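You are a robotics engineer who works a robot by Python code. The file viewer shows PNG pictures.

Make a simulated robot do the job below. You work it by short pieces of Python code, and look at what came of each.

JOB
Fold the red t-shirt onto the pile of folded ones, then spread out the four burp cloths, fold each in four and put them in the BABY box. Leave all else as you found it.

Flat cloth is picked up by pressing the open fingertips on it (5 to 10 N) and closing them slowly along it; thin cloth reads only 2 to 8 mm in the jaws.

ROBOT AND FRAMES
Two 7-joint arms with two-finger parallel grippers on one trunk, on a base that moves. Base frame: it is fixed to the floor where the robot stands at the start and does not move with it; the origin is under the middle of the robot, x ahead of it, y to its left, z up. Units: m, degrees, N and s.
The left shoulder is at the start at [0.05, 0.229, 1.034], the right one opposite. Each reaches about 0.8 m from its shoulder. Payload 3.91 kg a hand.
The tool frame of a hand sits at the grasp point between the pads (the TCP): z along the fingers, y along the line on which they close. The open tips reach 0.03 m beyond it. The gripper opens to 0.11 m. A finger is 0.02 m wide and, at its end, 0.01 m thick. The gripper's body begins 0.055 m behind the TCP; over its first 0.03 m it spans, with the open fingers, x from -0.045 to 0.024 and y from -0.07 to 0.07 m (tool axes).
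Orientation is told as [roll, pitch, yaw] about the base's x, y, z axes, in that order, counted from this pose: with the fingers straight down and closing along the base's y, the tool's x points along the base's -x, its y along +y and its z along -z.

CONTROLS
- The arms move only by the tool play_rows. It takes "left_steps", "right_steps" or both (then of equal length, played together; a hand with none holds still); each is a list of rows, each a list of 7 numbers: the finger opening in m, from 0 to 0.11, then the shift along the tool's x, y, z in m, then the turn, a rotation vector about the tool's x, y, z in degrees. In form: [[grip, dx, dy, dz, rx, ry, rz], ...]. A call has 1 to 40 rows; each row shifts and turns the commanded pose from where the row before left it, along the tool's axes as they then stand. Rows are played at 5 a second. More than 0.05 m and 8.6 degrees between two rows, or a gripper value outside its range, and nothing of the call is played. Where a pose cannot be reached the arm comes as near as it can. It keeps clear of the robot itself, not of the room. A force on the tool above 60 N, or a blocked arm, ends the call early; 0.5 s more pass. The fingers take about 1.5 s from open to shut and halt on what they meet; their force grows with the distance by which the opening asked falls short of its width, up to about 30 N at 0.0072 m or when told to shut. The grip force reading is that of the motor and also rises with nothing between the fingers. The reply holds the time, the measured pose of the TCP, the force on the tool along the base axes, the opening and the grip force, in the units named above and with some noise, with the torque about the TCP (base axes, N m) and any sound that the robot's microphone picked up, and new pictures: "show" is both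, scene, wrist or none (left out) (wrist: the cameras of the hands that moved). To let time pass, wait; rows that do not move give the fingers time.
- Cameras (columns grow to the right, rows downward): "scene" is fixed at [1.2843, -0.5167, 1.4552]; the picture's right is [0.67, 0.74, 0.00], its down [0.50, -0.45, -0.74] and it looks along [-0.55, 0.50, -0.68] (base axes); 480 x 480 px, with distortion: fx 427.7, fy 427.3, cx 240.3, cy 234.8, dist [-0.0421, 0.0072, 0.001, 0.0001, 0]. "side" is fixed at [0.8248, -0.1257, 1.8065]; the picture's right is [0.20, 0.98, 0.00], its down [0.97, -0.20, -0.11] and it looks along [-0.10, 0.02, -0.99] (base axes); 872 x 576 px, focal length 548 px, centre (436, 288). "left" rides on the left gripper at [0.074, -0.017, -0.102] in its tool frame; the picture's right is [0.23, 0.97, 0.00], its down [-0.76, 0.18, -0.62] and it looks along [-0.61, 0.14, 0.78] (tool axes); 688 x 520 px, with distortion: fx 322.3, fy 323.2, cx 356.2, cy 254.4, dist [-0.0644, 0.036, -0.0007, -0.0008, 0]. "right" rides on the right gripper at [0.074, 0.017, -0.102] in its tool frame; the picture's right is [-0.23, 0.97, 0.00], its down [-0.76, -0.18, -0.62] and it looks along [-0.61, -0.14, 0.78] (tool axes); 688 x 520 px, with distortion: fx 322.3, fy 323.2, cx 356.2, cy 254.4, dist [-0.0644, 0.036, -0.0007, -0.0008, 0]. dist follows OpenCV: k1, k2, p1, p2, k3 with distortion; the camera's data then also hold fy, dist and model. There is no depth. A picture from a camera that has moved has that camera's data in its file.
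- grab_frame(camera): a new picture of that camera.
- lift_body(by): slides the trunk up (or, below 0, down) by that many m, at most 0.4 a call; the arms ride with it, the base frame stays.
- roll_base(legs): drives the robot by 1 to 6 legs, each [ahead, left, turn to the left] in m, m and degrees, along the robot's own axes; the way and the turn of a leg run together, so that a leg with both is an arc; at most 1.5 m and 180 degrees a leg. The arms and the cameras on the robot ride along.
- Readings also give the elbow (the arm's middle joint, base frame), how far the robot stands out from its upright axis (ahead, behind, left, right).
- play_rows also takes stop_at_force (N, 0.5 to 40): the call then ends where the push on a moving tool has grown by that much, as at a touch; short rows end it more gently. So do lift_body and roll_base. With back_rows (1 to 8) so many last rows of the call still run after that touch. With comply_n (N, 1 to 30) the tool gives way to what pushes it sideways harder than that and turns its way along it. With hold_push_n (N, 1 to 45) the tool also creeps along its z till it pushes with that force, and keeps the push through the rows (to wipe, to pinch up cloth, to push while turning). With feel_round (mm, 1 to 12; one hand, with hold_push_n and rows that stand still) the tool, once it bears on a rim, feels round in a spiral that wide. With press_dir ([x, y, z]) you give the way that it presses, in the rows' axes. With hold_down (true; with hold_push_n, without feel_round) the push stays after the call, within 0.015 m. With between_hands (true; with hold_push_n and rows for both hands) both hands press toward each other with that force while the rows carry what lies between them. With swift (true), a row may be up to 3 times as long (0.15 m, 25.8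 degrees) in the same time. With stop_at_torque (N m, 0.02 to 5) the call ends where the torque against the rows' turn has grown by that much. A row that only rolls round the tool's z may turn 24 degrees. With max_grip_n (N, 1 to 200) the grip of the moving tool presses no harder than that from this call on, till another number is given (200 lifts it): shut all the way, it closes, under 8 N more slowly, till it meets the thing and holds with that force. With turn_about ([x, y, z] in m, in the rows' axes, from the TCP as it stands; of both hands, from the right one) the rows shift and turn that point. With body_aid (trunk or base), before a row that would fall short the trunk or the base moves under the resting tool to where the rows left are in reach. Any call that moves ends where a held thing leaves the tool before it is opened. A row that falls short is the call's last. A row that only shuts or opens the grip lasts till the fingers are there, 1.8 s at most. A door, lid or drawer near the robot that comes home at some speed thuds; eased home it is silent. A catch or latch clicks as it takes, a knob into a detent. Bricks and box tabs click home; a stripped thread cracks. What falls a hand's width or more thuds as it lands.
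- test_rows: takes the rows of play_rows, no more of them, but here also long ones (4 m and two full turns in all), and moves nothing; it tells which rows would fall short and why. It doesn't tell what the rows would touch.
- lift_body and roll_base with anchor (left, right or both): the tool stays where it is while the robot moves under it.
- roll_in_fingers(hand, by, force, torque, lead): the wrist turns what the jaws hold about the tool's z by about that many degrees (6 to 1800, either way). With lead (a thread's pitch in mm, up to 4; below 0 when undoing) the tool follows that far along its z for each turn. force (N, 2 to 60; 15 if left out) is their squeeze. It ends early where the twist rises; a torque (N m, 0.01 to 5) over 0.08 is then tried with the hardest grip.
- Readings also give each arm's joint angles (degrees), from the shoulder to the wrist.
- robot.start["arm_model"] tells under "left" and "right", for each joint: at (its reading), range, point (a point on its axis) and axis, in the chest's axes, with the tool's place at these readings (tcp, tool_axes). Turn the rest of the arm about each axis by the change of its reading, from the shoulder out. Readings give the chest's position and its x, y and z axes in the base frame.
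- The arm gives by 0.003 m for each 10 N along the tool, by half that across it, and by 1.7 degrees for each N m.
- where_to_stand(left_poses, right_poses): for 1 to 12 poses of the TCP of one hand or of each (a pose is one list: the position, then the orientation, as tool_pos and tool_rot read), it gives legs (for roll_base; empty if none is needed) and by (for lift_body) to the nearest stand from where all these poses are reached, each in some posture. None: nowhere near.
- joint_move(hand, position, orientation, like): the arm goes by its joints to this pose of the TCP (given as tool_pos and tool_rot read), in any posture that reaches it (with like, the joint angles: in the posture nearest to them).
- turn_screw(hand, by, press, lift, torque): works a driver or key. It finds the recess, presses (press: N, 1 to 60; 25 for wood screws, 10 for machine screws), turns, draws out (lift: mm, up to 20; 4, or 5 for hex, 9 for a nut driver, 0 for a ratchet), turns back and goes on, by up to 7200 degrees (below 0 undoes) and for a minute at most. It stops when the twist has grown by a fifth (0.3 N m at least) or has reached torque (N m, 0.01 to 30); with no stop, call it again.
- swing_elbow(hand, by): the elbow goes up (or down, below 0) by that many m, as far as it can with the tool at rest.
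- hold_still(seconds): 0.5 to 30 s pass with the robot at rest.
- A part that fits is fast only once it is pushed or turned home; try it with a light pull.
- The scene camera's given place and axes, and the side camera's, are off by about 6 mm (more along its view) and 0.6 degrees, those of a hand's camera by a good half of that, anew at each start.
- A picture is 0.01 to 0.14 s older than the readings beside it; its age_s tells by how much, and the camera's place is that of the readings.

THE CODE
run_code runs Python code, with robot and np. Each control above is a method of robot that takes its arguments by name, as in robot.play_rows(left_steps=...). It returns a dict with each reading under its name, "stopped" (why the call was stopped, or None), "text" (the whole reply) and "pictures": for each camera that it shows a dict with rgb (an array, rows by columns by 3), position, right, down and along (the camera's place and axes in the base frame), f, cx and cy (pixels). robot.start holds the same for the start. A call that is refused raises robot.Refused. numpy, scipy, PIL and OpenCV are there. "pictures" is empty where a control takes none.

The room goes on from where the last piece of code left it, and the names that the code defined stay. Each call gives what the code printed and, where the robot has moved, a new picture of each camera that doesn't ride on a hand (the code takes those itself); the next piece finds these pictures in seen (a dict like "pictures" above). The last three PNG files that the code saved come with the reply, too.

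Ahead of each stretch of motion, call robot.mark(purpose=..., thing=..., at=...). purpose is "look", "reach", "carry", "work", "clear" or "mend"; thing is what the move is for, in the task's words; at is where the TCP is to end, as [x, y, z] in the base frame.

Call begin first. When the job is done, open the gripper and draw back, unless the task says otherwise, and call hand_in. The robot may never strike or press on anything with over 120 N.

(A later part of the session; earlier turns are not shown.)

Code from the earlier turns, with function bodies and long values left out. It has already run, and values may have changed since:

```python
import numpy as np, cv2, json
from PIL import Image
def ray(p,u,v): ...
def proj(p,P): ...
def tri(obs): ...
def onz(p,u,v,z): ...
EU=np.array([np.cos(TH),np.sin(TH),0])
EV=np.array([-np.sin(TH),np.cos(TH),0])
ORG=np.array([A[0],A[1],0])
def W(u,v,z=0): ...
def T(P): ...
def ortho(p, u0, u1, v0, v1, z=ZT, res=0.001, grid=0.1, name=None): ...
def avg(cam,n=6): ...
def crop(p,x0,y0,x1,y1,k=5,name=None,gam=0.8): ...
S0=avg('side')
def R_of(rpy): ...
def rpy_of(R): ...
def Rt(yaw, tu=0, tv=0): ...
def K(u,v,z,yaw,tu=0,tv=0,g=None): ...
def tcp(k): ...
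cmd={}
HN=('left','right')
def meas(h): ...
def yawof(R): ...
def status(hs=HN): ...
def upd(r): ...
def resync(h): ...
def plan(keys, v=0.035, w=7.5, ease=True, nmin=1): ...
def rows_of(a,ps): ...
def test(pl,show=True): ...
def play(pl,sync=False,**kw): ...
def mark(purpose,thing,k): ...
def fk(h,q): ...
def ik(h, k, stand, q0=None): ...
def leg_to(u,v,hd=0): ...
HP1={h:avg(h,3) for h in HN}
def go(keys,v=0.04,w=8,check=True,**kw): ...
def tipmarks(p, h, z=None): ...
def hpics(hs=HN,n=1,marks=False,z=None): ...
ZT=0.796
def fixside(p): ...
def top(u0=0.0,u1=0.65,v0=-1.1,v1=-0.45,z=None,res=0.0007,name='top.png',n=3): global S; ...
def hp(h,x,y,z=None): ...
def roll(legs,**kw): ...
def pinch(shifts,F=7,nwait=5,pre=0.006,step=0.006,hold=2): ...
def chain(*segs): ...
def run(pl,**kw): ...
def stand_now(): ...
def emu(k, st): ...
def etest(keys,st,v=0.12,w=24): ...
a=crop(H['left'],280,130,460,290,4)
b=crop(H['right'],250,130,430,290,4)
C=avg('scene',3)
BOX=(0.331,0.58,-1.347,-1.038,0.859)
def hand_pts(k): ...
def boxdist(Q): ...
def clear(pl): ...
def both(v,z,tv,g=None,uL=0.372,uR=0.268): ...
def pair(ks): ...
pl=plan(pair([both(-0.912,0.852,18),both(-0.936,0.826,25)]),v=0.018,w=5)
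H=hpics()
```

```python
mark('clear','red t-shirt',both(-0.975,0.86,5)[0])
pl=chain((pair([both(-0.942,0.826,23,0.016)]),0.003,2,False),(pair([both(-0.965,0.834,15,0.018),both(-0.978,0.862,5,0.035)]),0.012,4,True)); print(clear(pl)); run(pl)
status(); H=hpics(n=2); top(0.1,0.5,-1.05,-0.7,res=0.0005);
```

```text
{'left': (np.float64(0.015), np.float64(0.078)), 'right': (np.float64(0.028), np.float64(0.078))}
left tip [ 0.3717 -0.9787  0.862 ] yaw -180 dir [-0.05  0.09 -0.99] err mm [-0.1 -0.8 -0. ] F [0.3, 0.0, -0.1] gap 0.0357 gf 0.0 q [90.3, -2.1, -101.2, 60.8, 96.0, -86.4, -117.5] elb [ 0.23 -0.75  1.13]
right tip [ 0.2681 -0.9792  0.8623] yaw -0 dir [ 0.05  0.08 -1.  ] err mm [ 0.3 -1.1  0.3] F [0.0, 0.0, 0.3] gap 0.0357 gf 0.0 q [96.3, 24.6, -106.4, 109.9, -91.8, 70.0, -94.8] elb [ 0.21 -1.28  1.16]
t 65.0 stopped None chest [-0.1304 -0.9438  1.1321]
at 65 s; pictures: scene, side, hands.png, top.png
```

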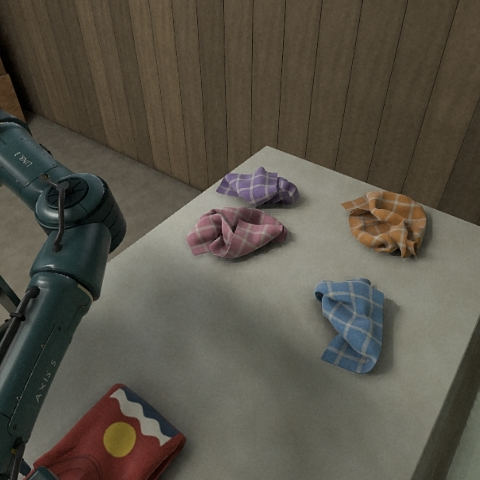

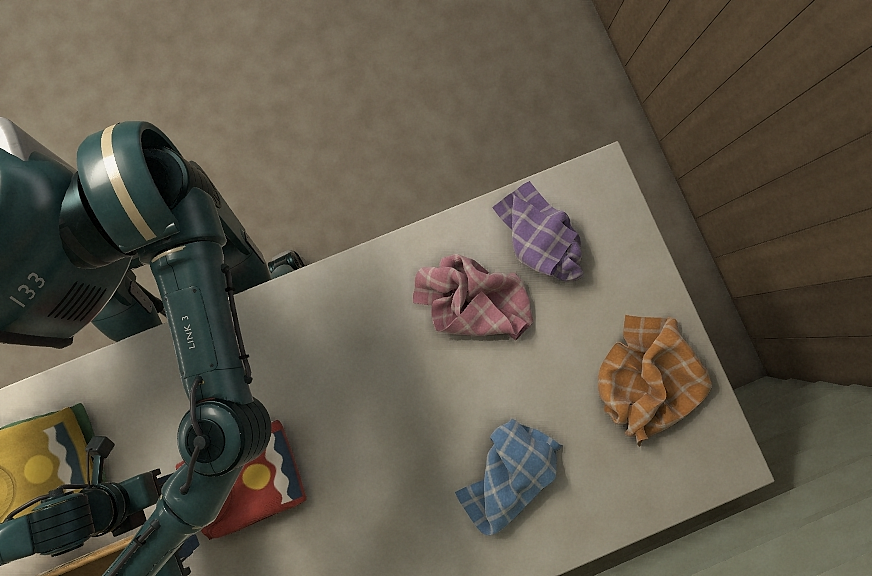

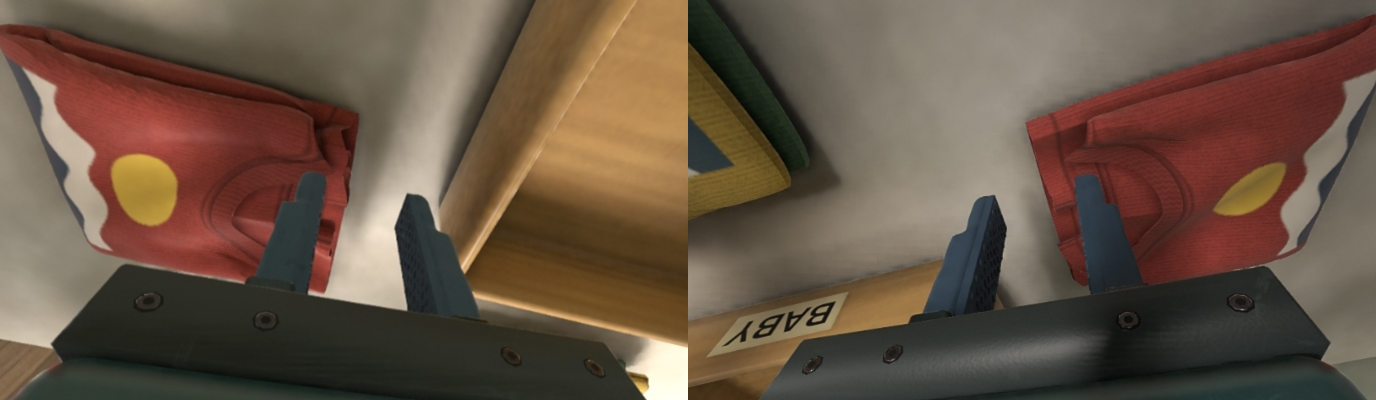

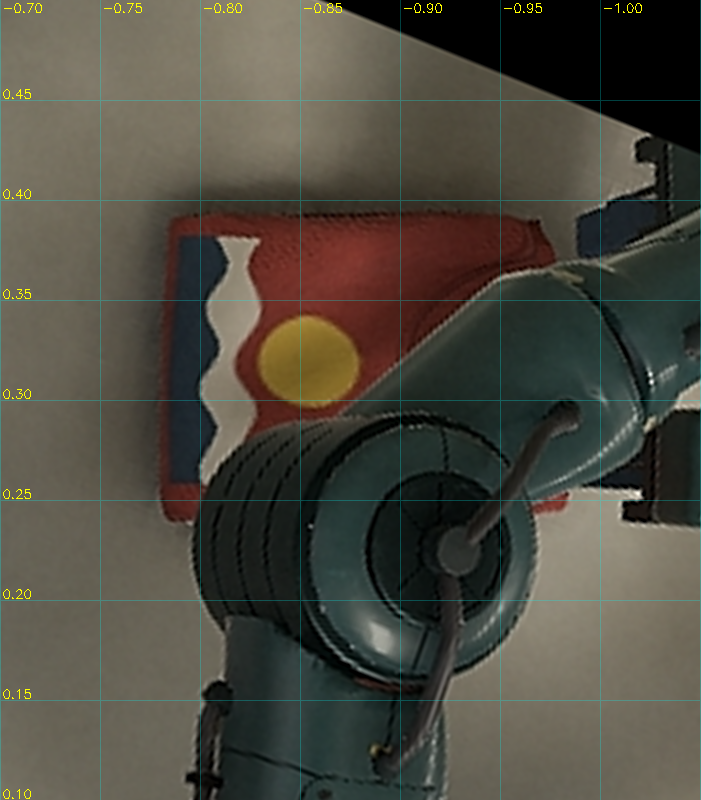

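```python
a=ortho(H['left'],0.22,0.42,-1.01,-0.86,z=ZT+0.012,res=0.00025,grid=0.02); b=ortho(H['right'],0.22,0.42,-1.01,-0.86,z=ZT+0.012,res=0.00025,grid=0.02)
Image.fromarray(np.clip(255*(np.hstack([a,b])/255.)**0.7,0,255).astype(np.uint8)).save('a.png')
a=crop(H['left'],190,80,390,310,4,gam=.65); b=crop(H['right'],320,80,520,310,4,gam=.65); Image.fromarray(np.hstack([a,b])).save('b.png')
print('sun',T(tri([(H['left'],145,190),(H['right'],562,189)])[0]))
print('yellow corner',T(tri([(H['right'],103,184),(HP1['right'],185,128),(S0,98,491)])[0]),'green',T(tri([(H['right'],120,166),(S0,105,486)])[0]), T(tri([(H['right'],43,166),(HP1['right'],162,117),(S0,85,485)])[0]))
```

```text
sun [ 0.3184 -0.8466  0.8212]
yellow corner [ 0.2387 -1.1108  0.8206] green [ 0.2369 -1.1069  0.8054] [ 0.2204 -1.1216  0.8316]
at 65 s; pictures: a.png, b.png
```

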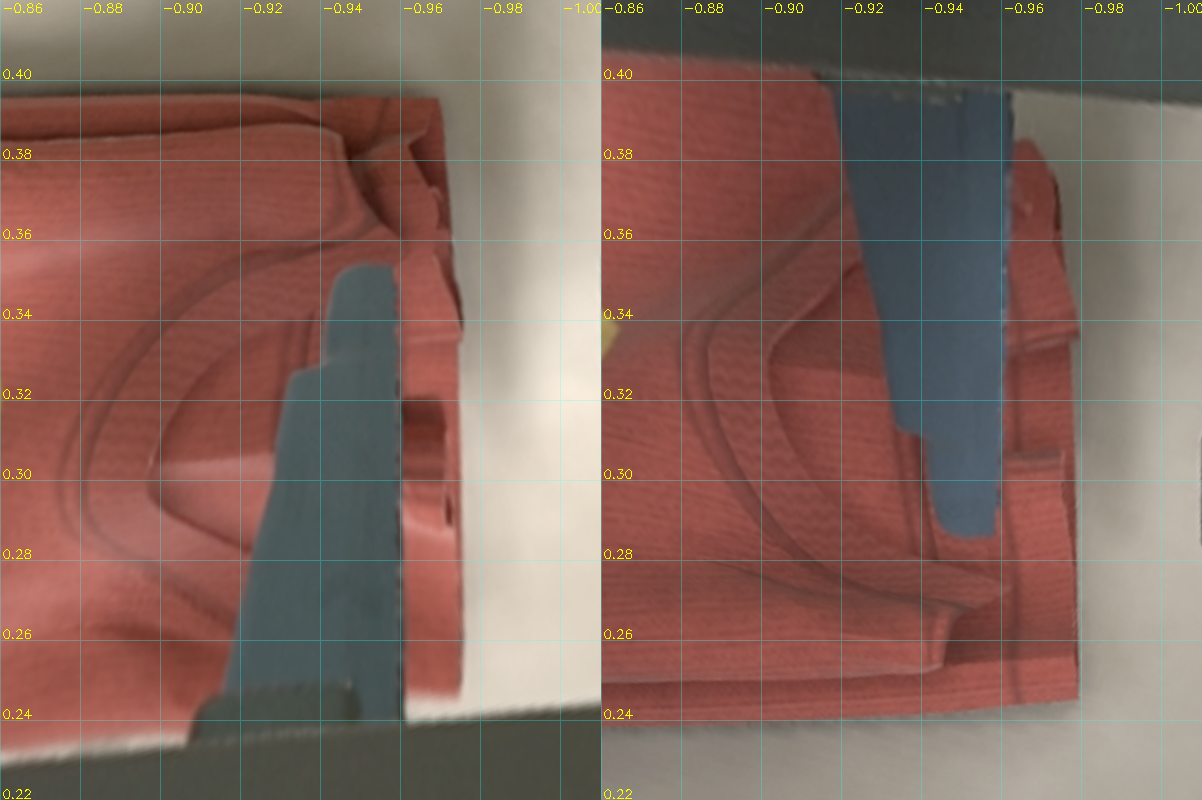

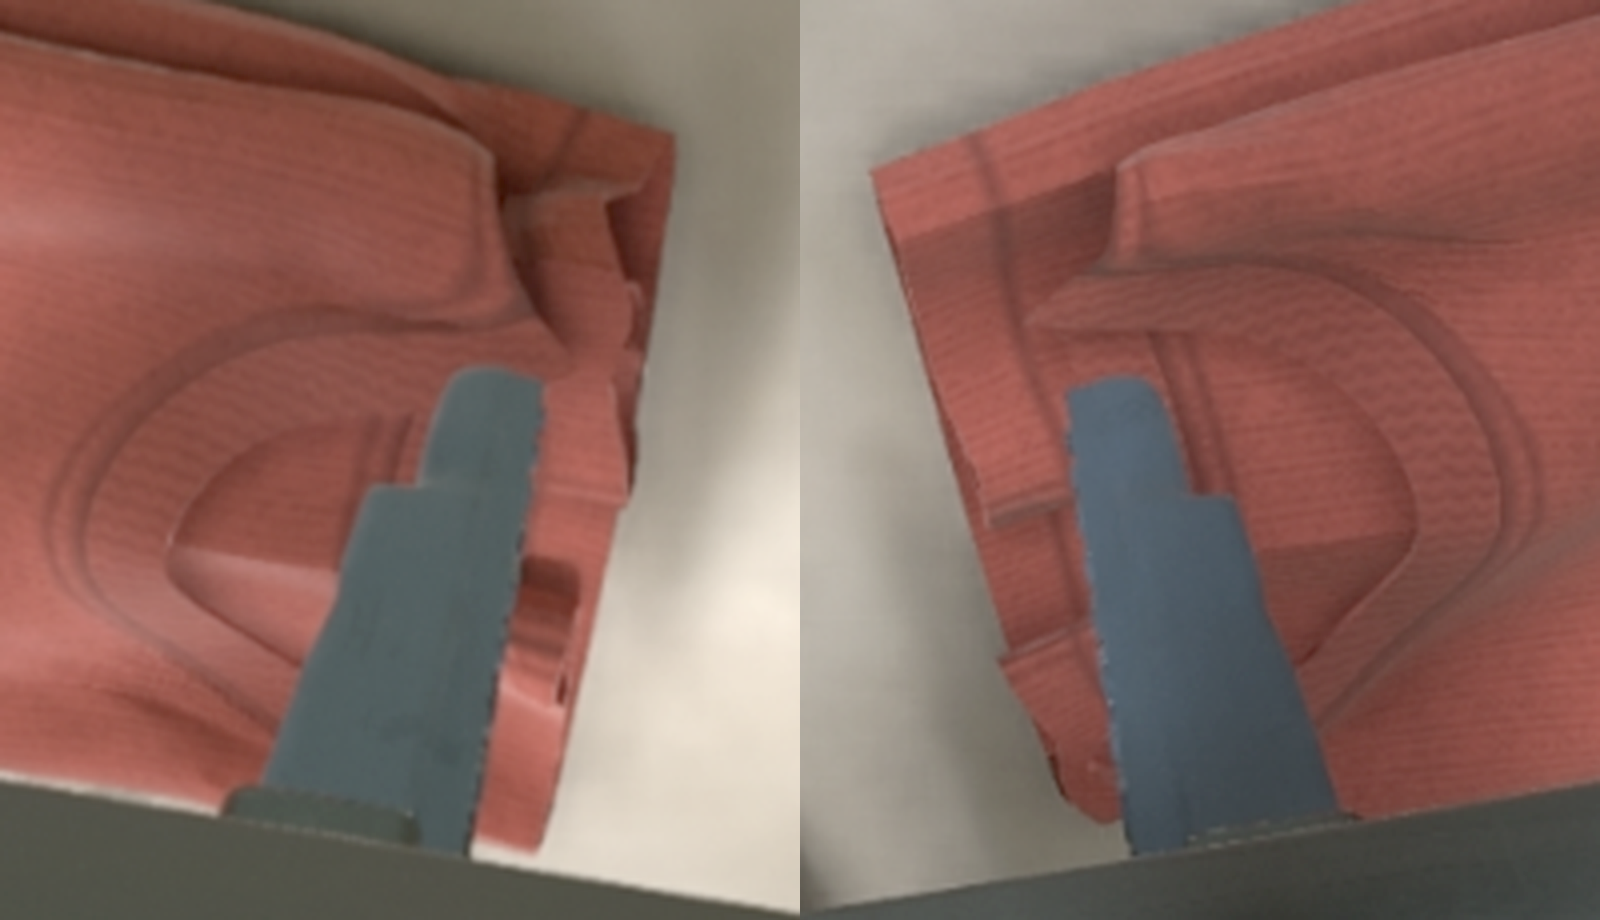

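```python
def fk_pose(inner,yaw,out,g,th,tu=0,tv=0):
    # inner: (u,v,z) of the still finger's inner tip edge; out: unit (du,dv) toward the other finger, which is lower by the tilt th
    o=np.array(out,float); o/=np.linalg.norm(o); t=np.radians(th)
    c=np.array(inner,float)+g/2*np.r_[o*np.cos(t),-np.sin(t)]
    return K(*c,yaw,tu-th*o[0],tv-th*o[1],g)
def pinch2(spec,F=7,nwait=5,step=0.0055,hold=2,drop=0.008):
    # spec: {hand: f(g,dz)->pose}, g0, gend
    pl={}; n=max(int(np.ceil(s[1]/step-1e-6)) for s in spec.values())
    for h,(f,g0,ge) in spec.items():
        gs=np.linspace(g0,0,n+1); ps=[f(g0,-drop)]*nwait
        for i in range(n+1):
            k=dict(f(max((gs[i]+gs[min(i+1,n)])/2,ge),-drop)); k['g']=float(gs[i]); ps.append(k)
        pl[h]=ps+[ps[-1]]*hold
    return play(pl,sync=True,hold_push_n=F)
def thf(g,dh): return np.degrees(np.arcsin(dh/(max(g,0.02)+0.005)))
fL=lambda g,dz: fk_pose((0.372,-0.904,ZT+0.024+dz),-180,(0,-1),g,thf(g,0.0055),tu=-3)
fR=lambda g,dz: fk_pose((0.266,-0.908,ZT+0.024+dz),0,(0,-1),g,thf(g,0.0055),tu=3)
mark('reach','red t-shirt',fL(0.055,0))
pl=plan({'left':[fL(0.055,0.018),fL(0.055,0)],'right':[fR(0.055,0.018),fR(0.055,0)]},v=0.018); print(clear(pl)); run(pl)
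status(); H=hpics(marks=True,z=ZT+0.007)
```

```text
{'left': (np.float64(0.039), np.float64(0.098)), 'right': (np.float64(0.052), np.float64(0.098))}
left tip [ 0.3721 -0.9323  0.8176] yaw -180 dir [-0.05  0.09 -0.99] err mm [ 0.2 -0.9  0.1] F [0.5, 0.3, 0.2] gap 0.0532 gf 0.0 q [87.2, 5.1, -105.4, 67.2, 93.7, -80.5, -118.0] elb [ 0.23 -0.71  1.12]
right tip [ 0.2654 -0.936   0.8173] yaw -0 dir [ 0.05  0.09 -0.99] err mm [-0.5 -0.7 -0.2] F [0.0, -0.3, 0.4] gap 0.0536 gf 0.0 q [90.8, 15.9, -109.2, 103.2, -96.7, 66.0, -91.0] elb [ 0.22 -1.24  1.13]
t 66.7 stopped None chest [-0.1305 -0.9437  1.1353]
at 67 s; pictures: scene, side, hands.png
```

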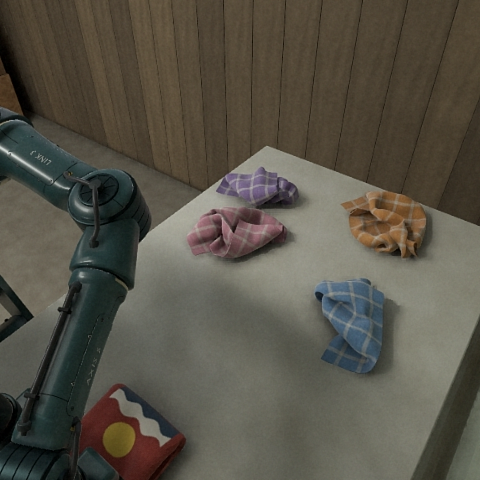

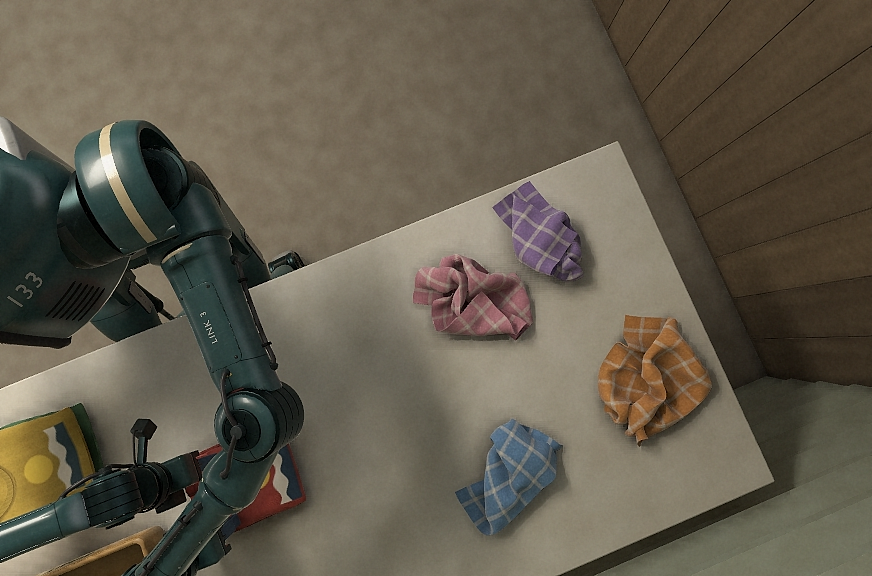

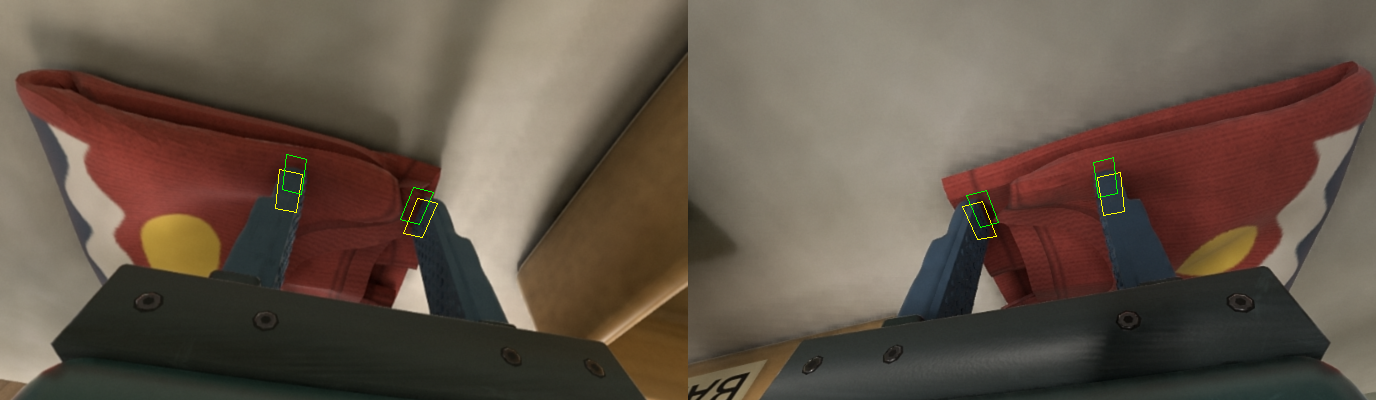

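```python
mark('work','red t-shirt',fL(0.015,-0.015))
pinch2({'left':(fL,0.055,0.014),'right':(fR,0.055,0.014)},F=8); status(); H=hpics()
```

```text
left tip [ 0.3719 -0.9111  0.8051] yaw -180 dir [-0.05  0.22 -0.97] err mm [ 0.2 -0.2  2.3] F [0.8, 0.3, 7.9] gap 0.0099 gf 28.8 q [86.5, 2.7, -108.2, 64.4, 91.1, -84.7, -117.7] elb [ 0.23 -0.72  1.11]
right tip [ 0.2665 -0.9141  0.8064] yaw -0 dir [ 0.06  0.22 -0.97] err mm [ 0.1 -0.5  2.6] F [0.5, -1.5, 8.7] gap 0.0091 gf 29.3 q [87.2, 17.3, -108.2, 102.9, -100.1, 59.2, -91.6] elb [ 0.22 -1.25  1.12]
t 70.7 stopped None chest [-0.1313 -0.9441  1.1353]
at 71 s; pictures: scene, side, hands.png
```

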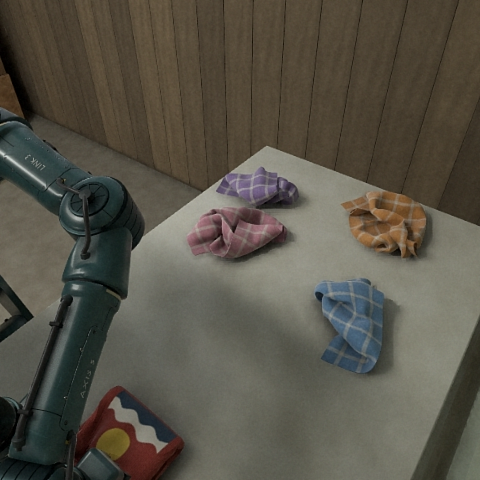

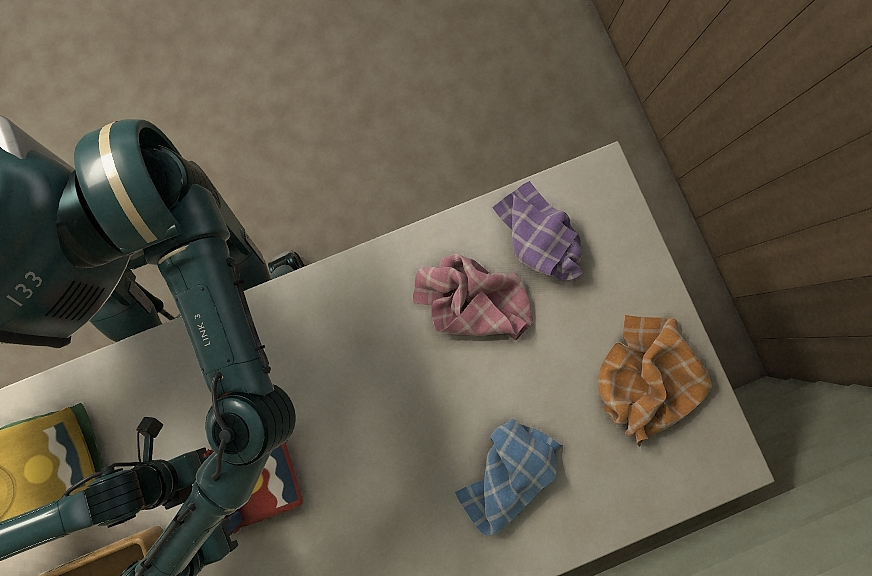

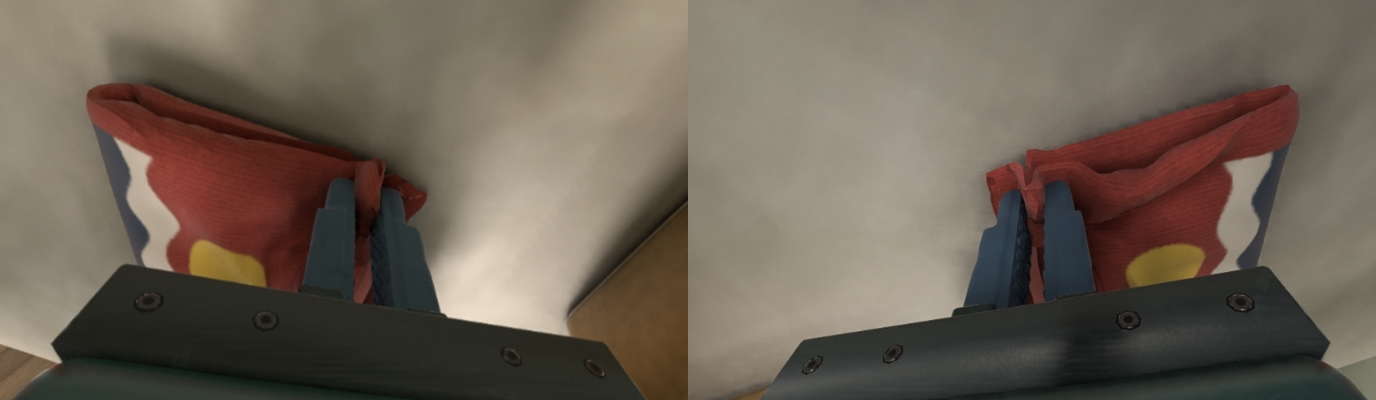

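```python
def pk(du,v,z,tv,g=None): return K(0.372+du,v+0.0015,z,-180,-3,tv,g),K(0.266+du,v-0.0015,z+0.001,0,3,tv,g)
mark('carry','red t-shirt',pk(-0.157,-1.245,0.85,20)[0])
go(pair([pk(0,-0.912,0.83,15),pk(-0.008,-0.905,0.875,18)]),v=0.02); status(); H=hpics()
```

```text
left tip [ 0.3641 -0.9035  0.8737] yaw -180 dir [-0.05  0.31 -0.95] err mm [ 0.1  0.  -1.3] F [-0.3, -0.4, 0.2] gap 0.0095 gf 26.6 q [93.1, 3.2, -105.3, 68.9, 93.4, -94.7, -115.6] elb [ 0.23 -0.72  1.15]
right tip [ 0.2575 -0.9078  0.8759] yaw -1 dir [ 0.05  0.3  -0.95] err mm [-0.2 -1.4 -0.1] F [0.8, -0.2, 0.4] gap 0.0087 gf 29.4 q [92.3, 21.5, -101.8, 109.4, -94.3, 61.2, -91.0] elb [ 0.22 -1.27  1.14]
t 72.9 stopped None chest [-0.1302 -0.9438  1.1354]
at 73 s; pictures: scene, side, hands.png
```

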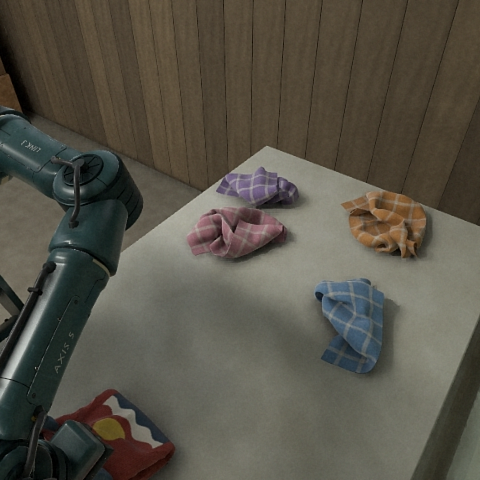

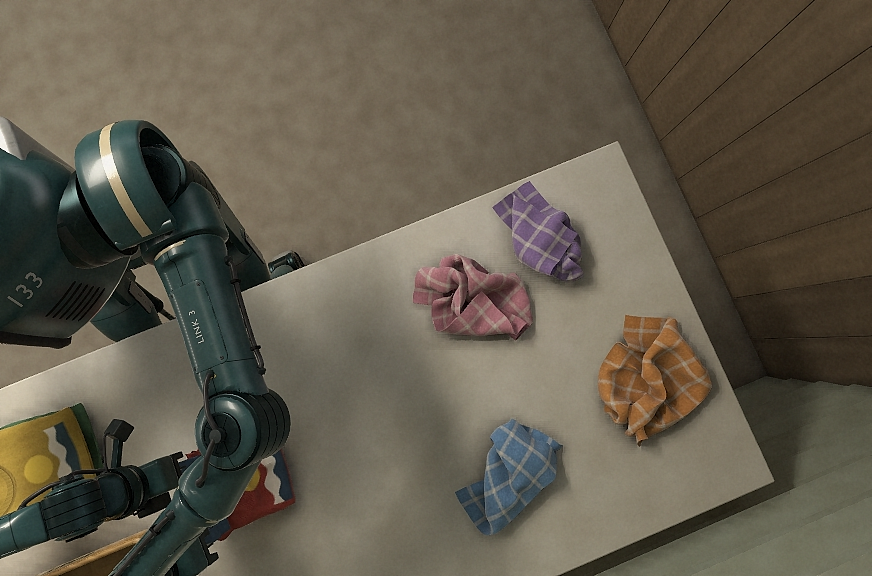

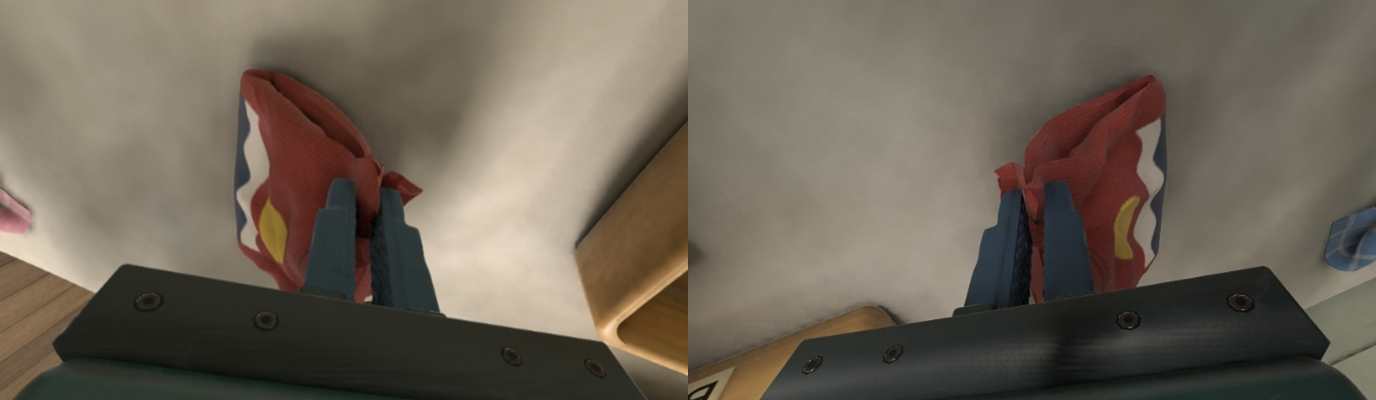

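```python
go(pair([pk(-0.028,-0.90,0.935,22),pk(-0.05,-0.905,0.985,25)]),v=0.025)
roll([[-0.107,-0.215,0]]); status(); H=hpics(n=2)
```

```text
left tip [ 0.2166 -1.1172  0.9828] yaw -179 dir [-0.05  0.42 -0.91] err mm [0. 0. 0.] F [-0.2, 0.2, 0.2] gap 0.0091 gf 26.3 q [108.9, 1.7, -106.9, 76.9, 107.0, -103.9, -110.0] elb [ 0.11 -0.94  1.23]
right tip [ 0.1107 -1.121   0.9851] yaw -1 dir [ 0.05  0.42 -0.91] err mm [0. 0. 0.] F [0.6, -0.4, 0.6] gap 0.0087 gf 29.7 q [101.6, 28.0, -91.7, 120.7, -83.7, 63.5, -86.4] elb [ 0.09 -1.51  1.19]
t 77.7 stopped None chest [-0.2353 -1.1566  1.1348]
at 78 s; pictures: scene, side, hands.png
```

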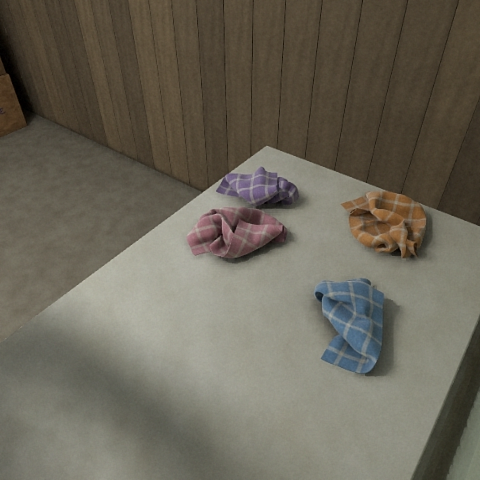

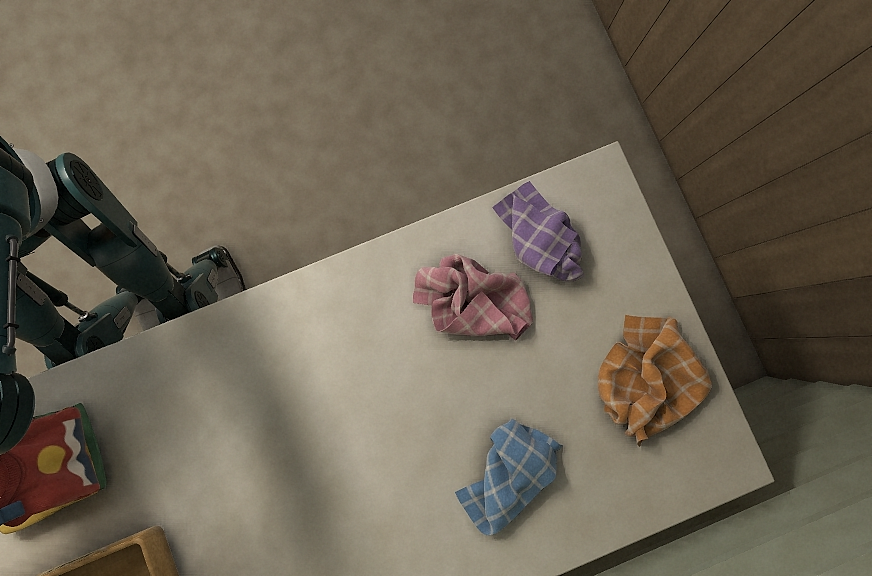

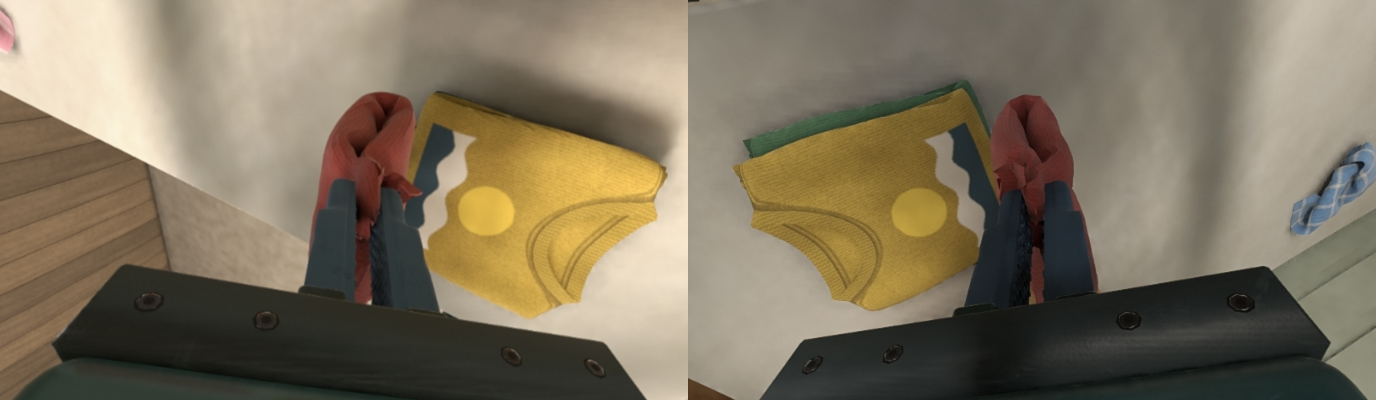

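```python
HL,HR=H['left'],H['right']; S=fixside(avg('side',2))
def t3(*obs):
    X,e=tri(list(obs)); return np.round(T(X),4),np.round(max(e),4)
print('sun',t3((HL,486,211),(HR,231,212)))
print('collar far',t3((HL,657,218),(HR,145,298)),'collar near',t3((HL,578,302),(HR,64,226)))
print('y corner far',t3((HL,436,93),(HP1['right'],185,128)),'near',t3((HR,273,90),(fixside(S0),69,408)))
print('sh far',t3((HL,666,168),(HR,180,310)),'sh near',t3((HL,530,318),(HR,46,170)))
print('red low far',t3((HL,385,95),(S,99,484)),'near',t3((HR,335,97),(S,80,406)))
```

```text
sun (array([ 0.1643, -1.1876,  0.8249]), np.float64(0.0001))
collar far (array([ 0.2123, -1.2995,  0.8205]), np.float64(0.0006)) collar near (array([ 0.1194, -1.301 ,  0.827 ]), np.float64(0.0003))
y corner far (array([ 0.238 , -1.1087,  0.8211]), np.float64(0.0016)) near (array([ 0.0823, -1.1124,  0.8224]), np.float64(0.0007))
sh far (array([ 0.2447, -1.2821,  0.8179]), np.float64(0.001)) sh near (array([ 0.0796, -1.2792,  0.83  ]), np.float64(0.0013))
red low far (array([ 0.2299, -1.0794,  0.8587]), np.float64(0.0041)) near (array([ 0.093 , -1.0733,  0.8556]), np.float64(0.0029))
at 78 s; pictures: none, as the robot has not moved
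```

```python
du=-0.1585
pl=plan(pair([pk(du,-1.152,0.960,27),pk(du,-1.19,0.925,25),pk(du,-1.222,0.882,20),pk(du,-1.238,0.842,15)]),v=0.02); print(clear(pl)); run(pl)
status(); H=hpics(n=2); top(0.0,0.35,-1.35,-1.0,z=0.84,res=0.0005);
```

```text
{'left': (np.float64(0.082), np.float64(0.109)), 'right': (np.float64(0.189), np.float64(0.11))}
left tip [ 0.2126 -1.2359  0.8469] yaw -180 dir [-0.05  0.27 -0.96] err mm [0.  0.  3.2] F [-0.9, 2.6, 11.4] gap 0.0091 gf 26.4 q [91.2, -15.4, -109.5, 56.6, 99.9, -89.8, -109.6] elb [ 0.11 -1.03  1.14]
right tip [ 0.1075 -1.2385  0.8494] yaw -0 dir [ 0.06  0.27 -0.96] err mm [-0.2 -0.6  4.9] F [-0.9, 0.8, 17.1] gap 0.0087 gf 29.6 q [90.0, 43.8, -106.4, 127.9, -102.8, 61.2, -94.2] elb [ 0.05 -1.59  1.13]
t 80.3 stopped None chest [-0.237  -1.1567  1.136 ]
at 80 s; pictures: scene, side, hands.png, top.png
```

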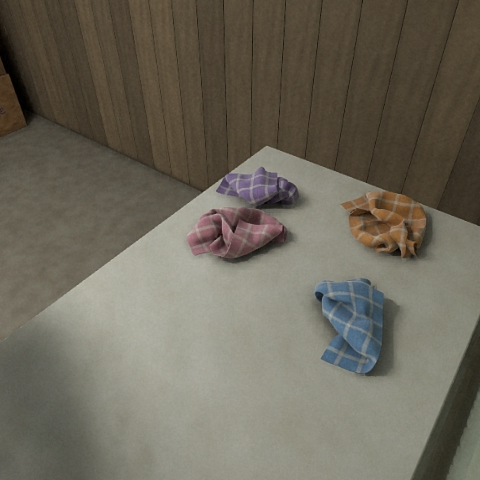

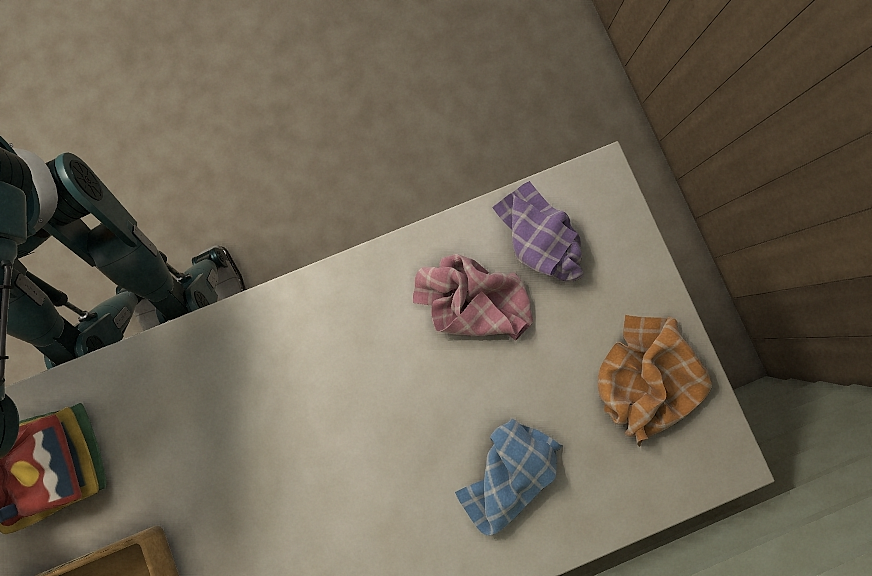

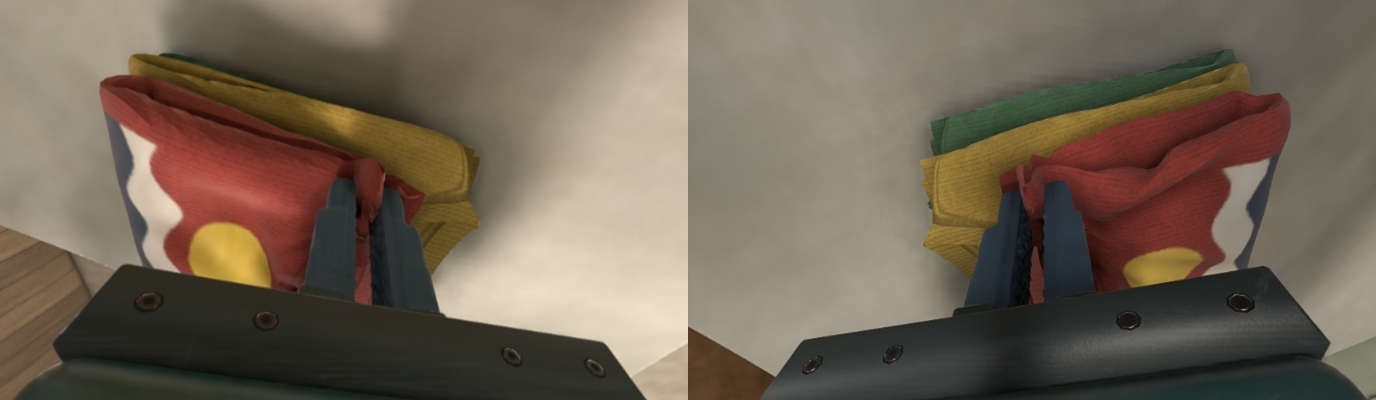

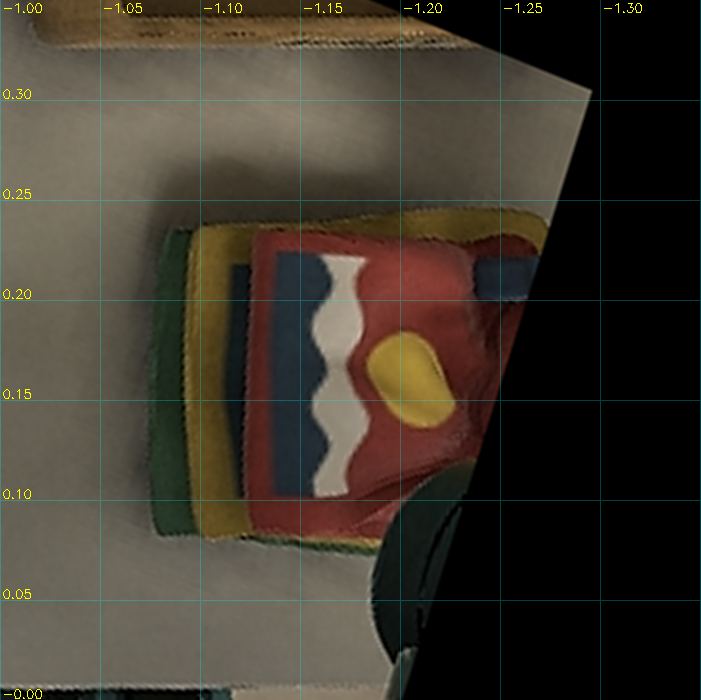

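```python
gL=lambda g,dz=0: fk_pose((0.2128,-1.231,0.8485+dz),-180,(0,-1),g,thf(g,0.0055),tu=-3)
gR=lambda g,dz=0: fk_pose((0.1075,-1.2335,0.851+dz),0,(0,-1),g,thf(g,0.0055),tu=3)
gs=[0.012,0.018,0.025,0.032,0.039,0.046,0.053]
pl={}
for h,f in (('left',gL),('right',gR)):
    ps=[]
    for i,g in enumerate(gs):
        k=f(g); k['g']=0.0 if i==0 else gs[i-1]+0.003; ps.append(k)
    ps.append(f(0.055)); ps.append(f(0.055))
    pl[h]=ps
sv=dict(cmd)
for h in HN: cmd[h]=pl[h][-1]
p2=plan({'left':[gL(0.055,0.03),K(0.235,-1.20,0.96,-160,-3,2,0.05)],'right':[gR(0.055,0.03),K(0.12,-1.26,0.96,-5,3,2,0.05)]},v=0.03); cmd.update(sv)
pl={h:pl[h]+p2[h] for h in HN}
mark('clear','red t-shirt',pl['left'][-1]); print(clear(pl)); run(pl)
status(); H=hpics(n=2); top(0.0,0.35,-1.35,-1.0,z=0.85,res=0.0005);
```

```text
{'left': (np.float64(0.089), np.float64(0.117)), 'right': (np.float64(0.192), np.float64(0.119))}
left tip [ 0.2362 -1.2015  0.9586] yaw -160 dir [-0.05  0.03 -1.  ] err mm [ 1.5 -1.2 -1.4] F [0.3, 0.2, -0.1] gap 0.0513 gf 0.1 q [103.0, 1.8, -100.7, 71.9, 107.6, -87.4, -91.9] elb [ 0.12 -0.94  1.2 ]
right tip [ 0.1213 -1.2614  0.9582] yaw -5 dir [ 0.04  0.02 -1.  ] err mm [ 1.5 -1.1 -1.8] F [-0.2, 0.0, 0.2] gap 0.0521 gf 0.1 q [106.4, 37.8, -98.7, 123.4, -80.5, 82.7, -90.7] elb [ 0.06 -1.56  1.2 ]
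t 83.8 stopped None chest [-0.2356 -1.1573  1.1346]
at 84 s; pictures: scene, side, hands.png, top.png
```

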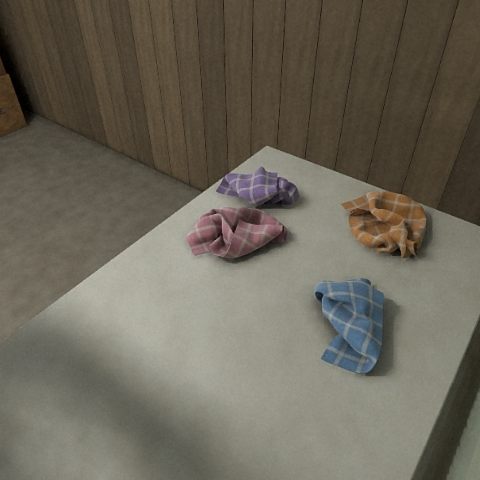

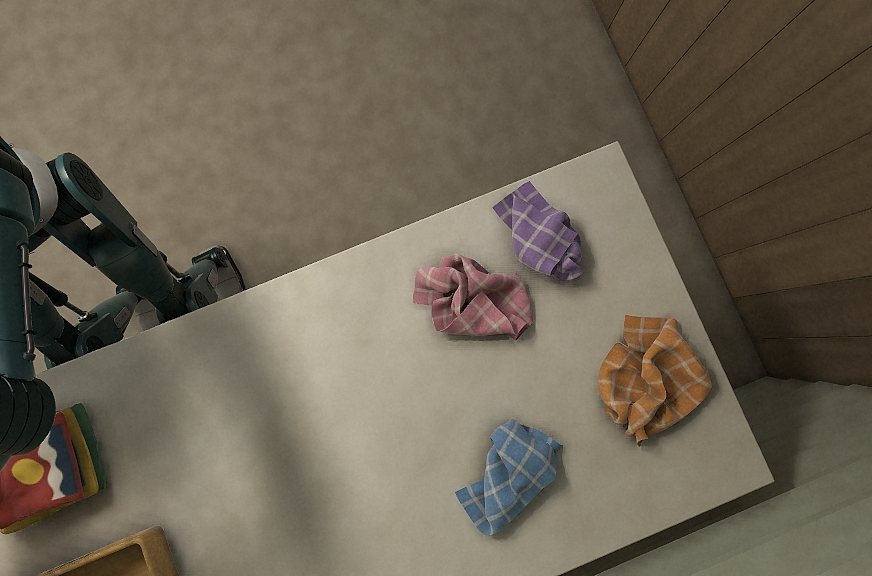

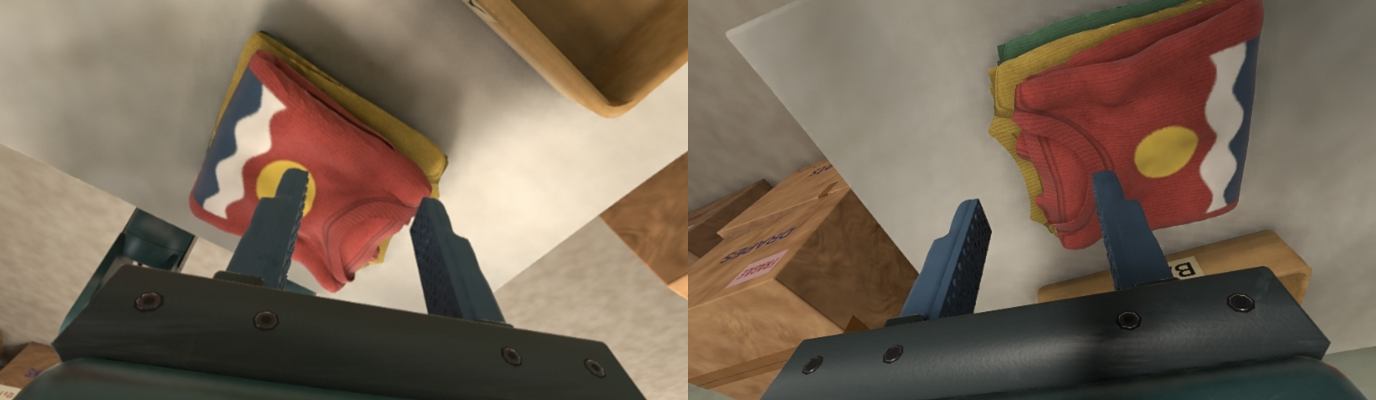

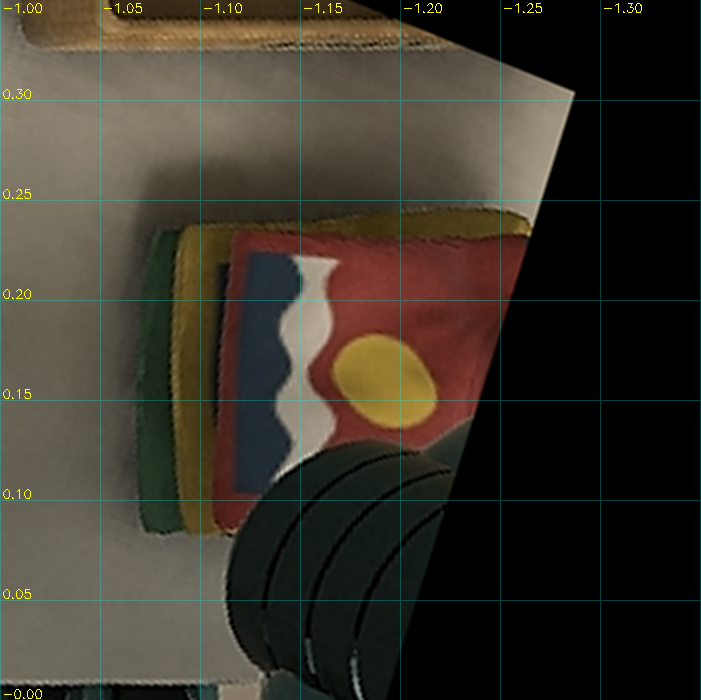

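```python
HL,HR=H['left'],H['right']
a=crop(HL,170,10,470,310,3,gam=.7); b=crop(HR,285,0,585,300,3,gam=.7); Image.fromarray(np.hstack([a,b])).save('a.png')
print('sun',t3((HL,286,186),(HR,478,152)), 'box far right rim',t3((HL,612,112),(HP1['right'],62,255)))
S=fixside(avg('side',6)); C=avg('scene',6)
ortho(S,-0.02,0.62,-0.6,0.0,z=ZT+0.002,res=0.0005,grid=0.05,name='top.png');
S0f=S; C0=C
for nm,a_,b_ in [('purple c1',(492.6,207.3),(216.2,190.8)),('purple c3',(577.5,233.5),(277,173)),('pink c1',(413.2,302.8),(195.3,255.5)),('pink c2',(481.8,290.8),(239.3,221)),('orange c1',(625.5,315),(341,204.3)),('orange tip',(639.6,446),(417.5,258)),('blue c1',(455.5,492),(321,358.2)),('blue c2',(562.5,445.5),(384,293.5))]:
    print(nm,t3((S,*a_),(C,*b_)))
```

```text
sun (array([ 0.1649, -1.1749,  0.8593]), np.float64(0.0007)) box far right rim (array([ 0.3384, -1.3318,  0.8596]), np.float64(0.0031))
purple c1 (array([ 0.0244, -0.2693,  0.795 ]), np.float64(0.0005))
purple c3 (array([ 0.1338, -0.153 ,  0.8316]), np.float64(0.0007))
pink c1 (array([ 0.1358, -0.4765,  0.7933]), np.float64(0.0003))
pink c2 (array([ 0.1642, -0.3535,  0.8225]), np.float64(0.0008))
orange c1 (array([ 0.3054, -0.1185,  0.7895]), np.float64(0.0005))
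orange tip (array([ 0.529 , -0.1955,  0.7978]), np.float64(0.0018))
blue c1 (array([ 0.4797, -0.534 ,  0.7939]), np.float64(0.0012))
blue c2 (array([ 0.4953, -0.3136,  0.767 ]), np.float64(0.0111))
at 84 s; pictures: a.png, top.png
```

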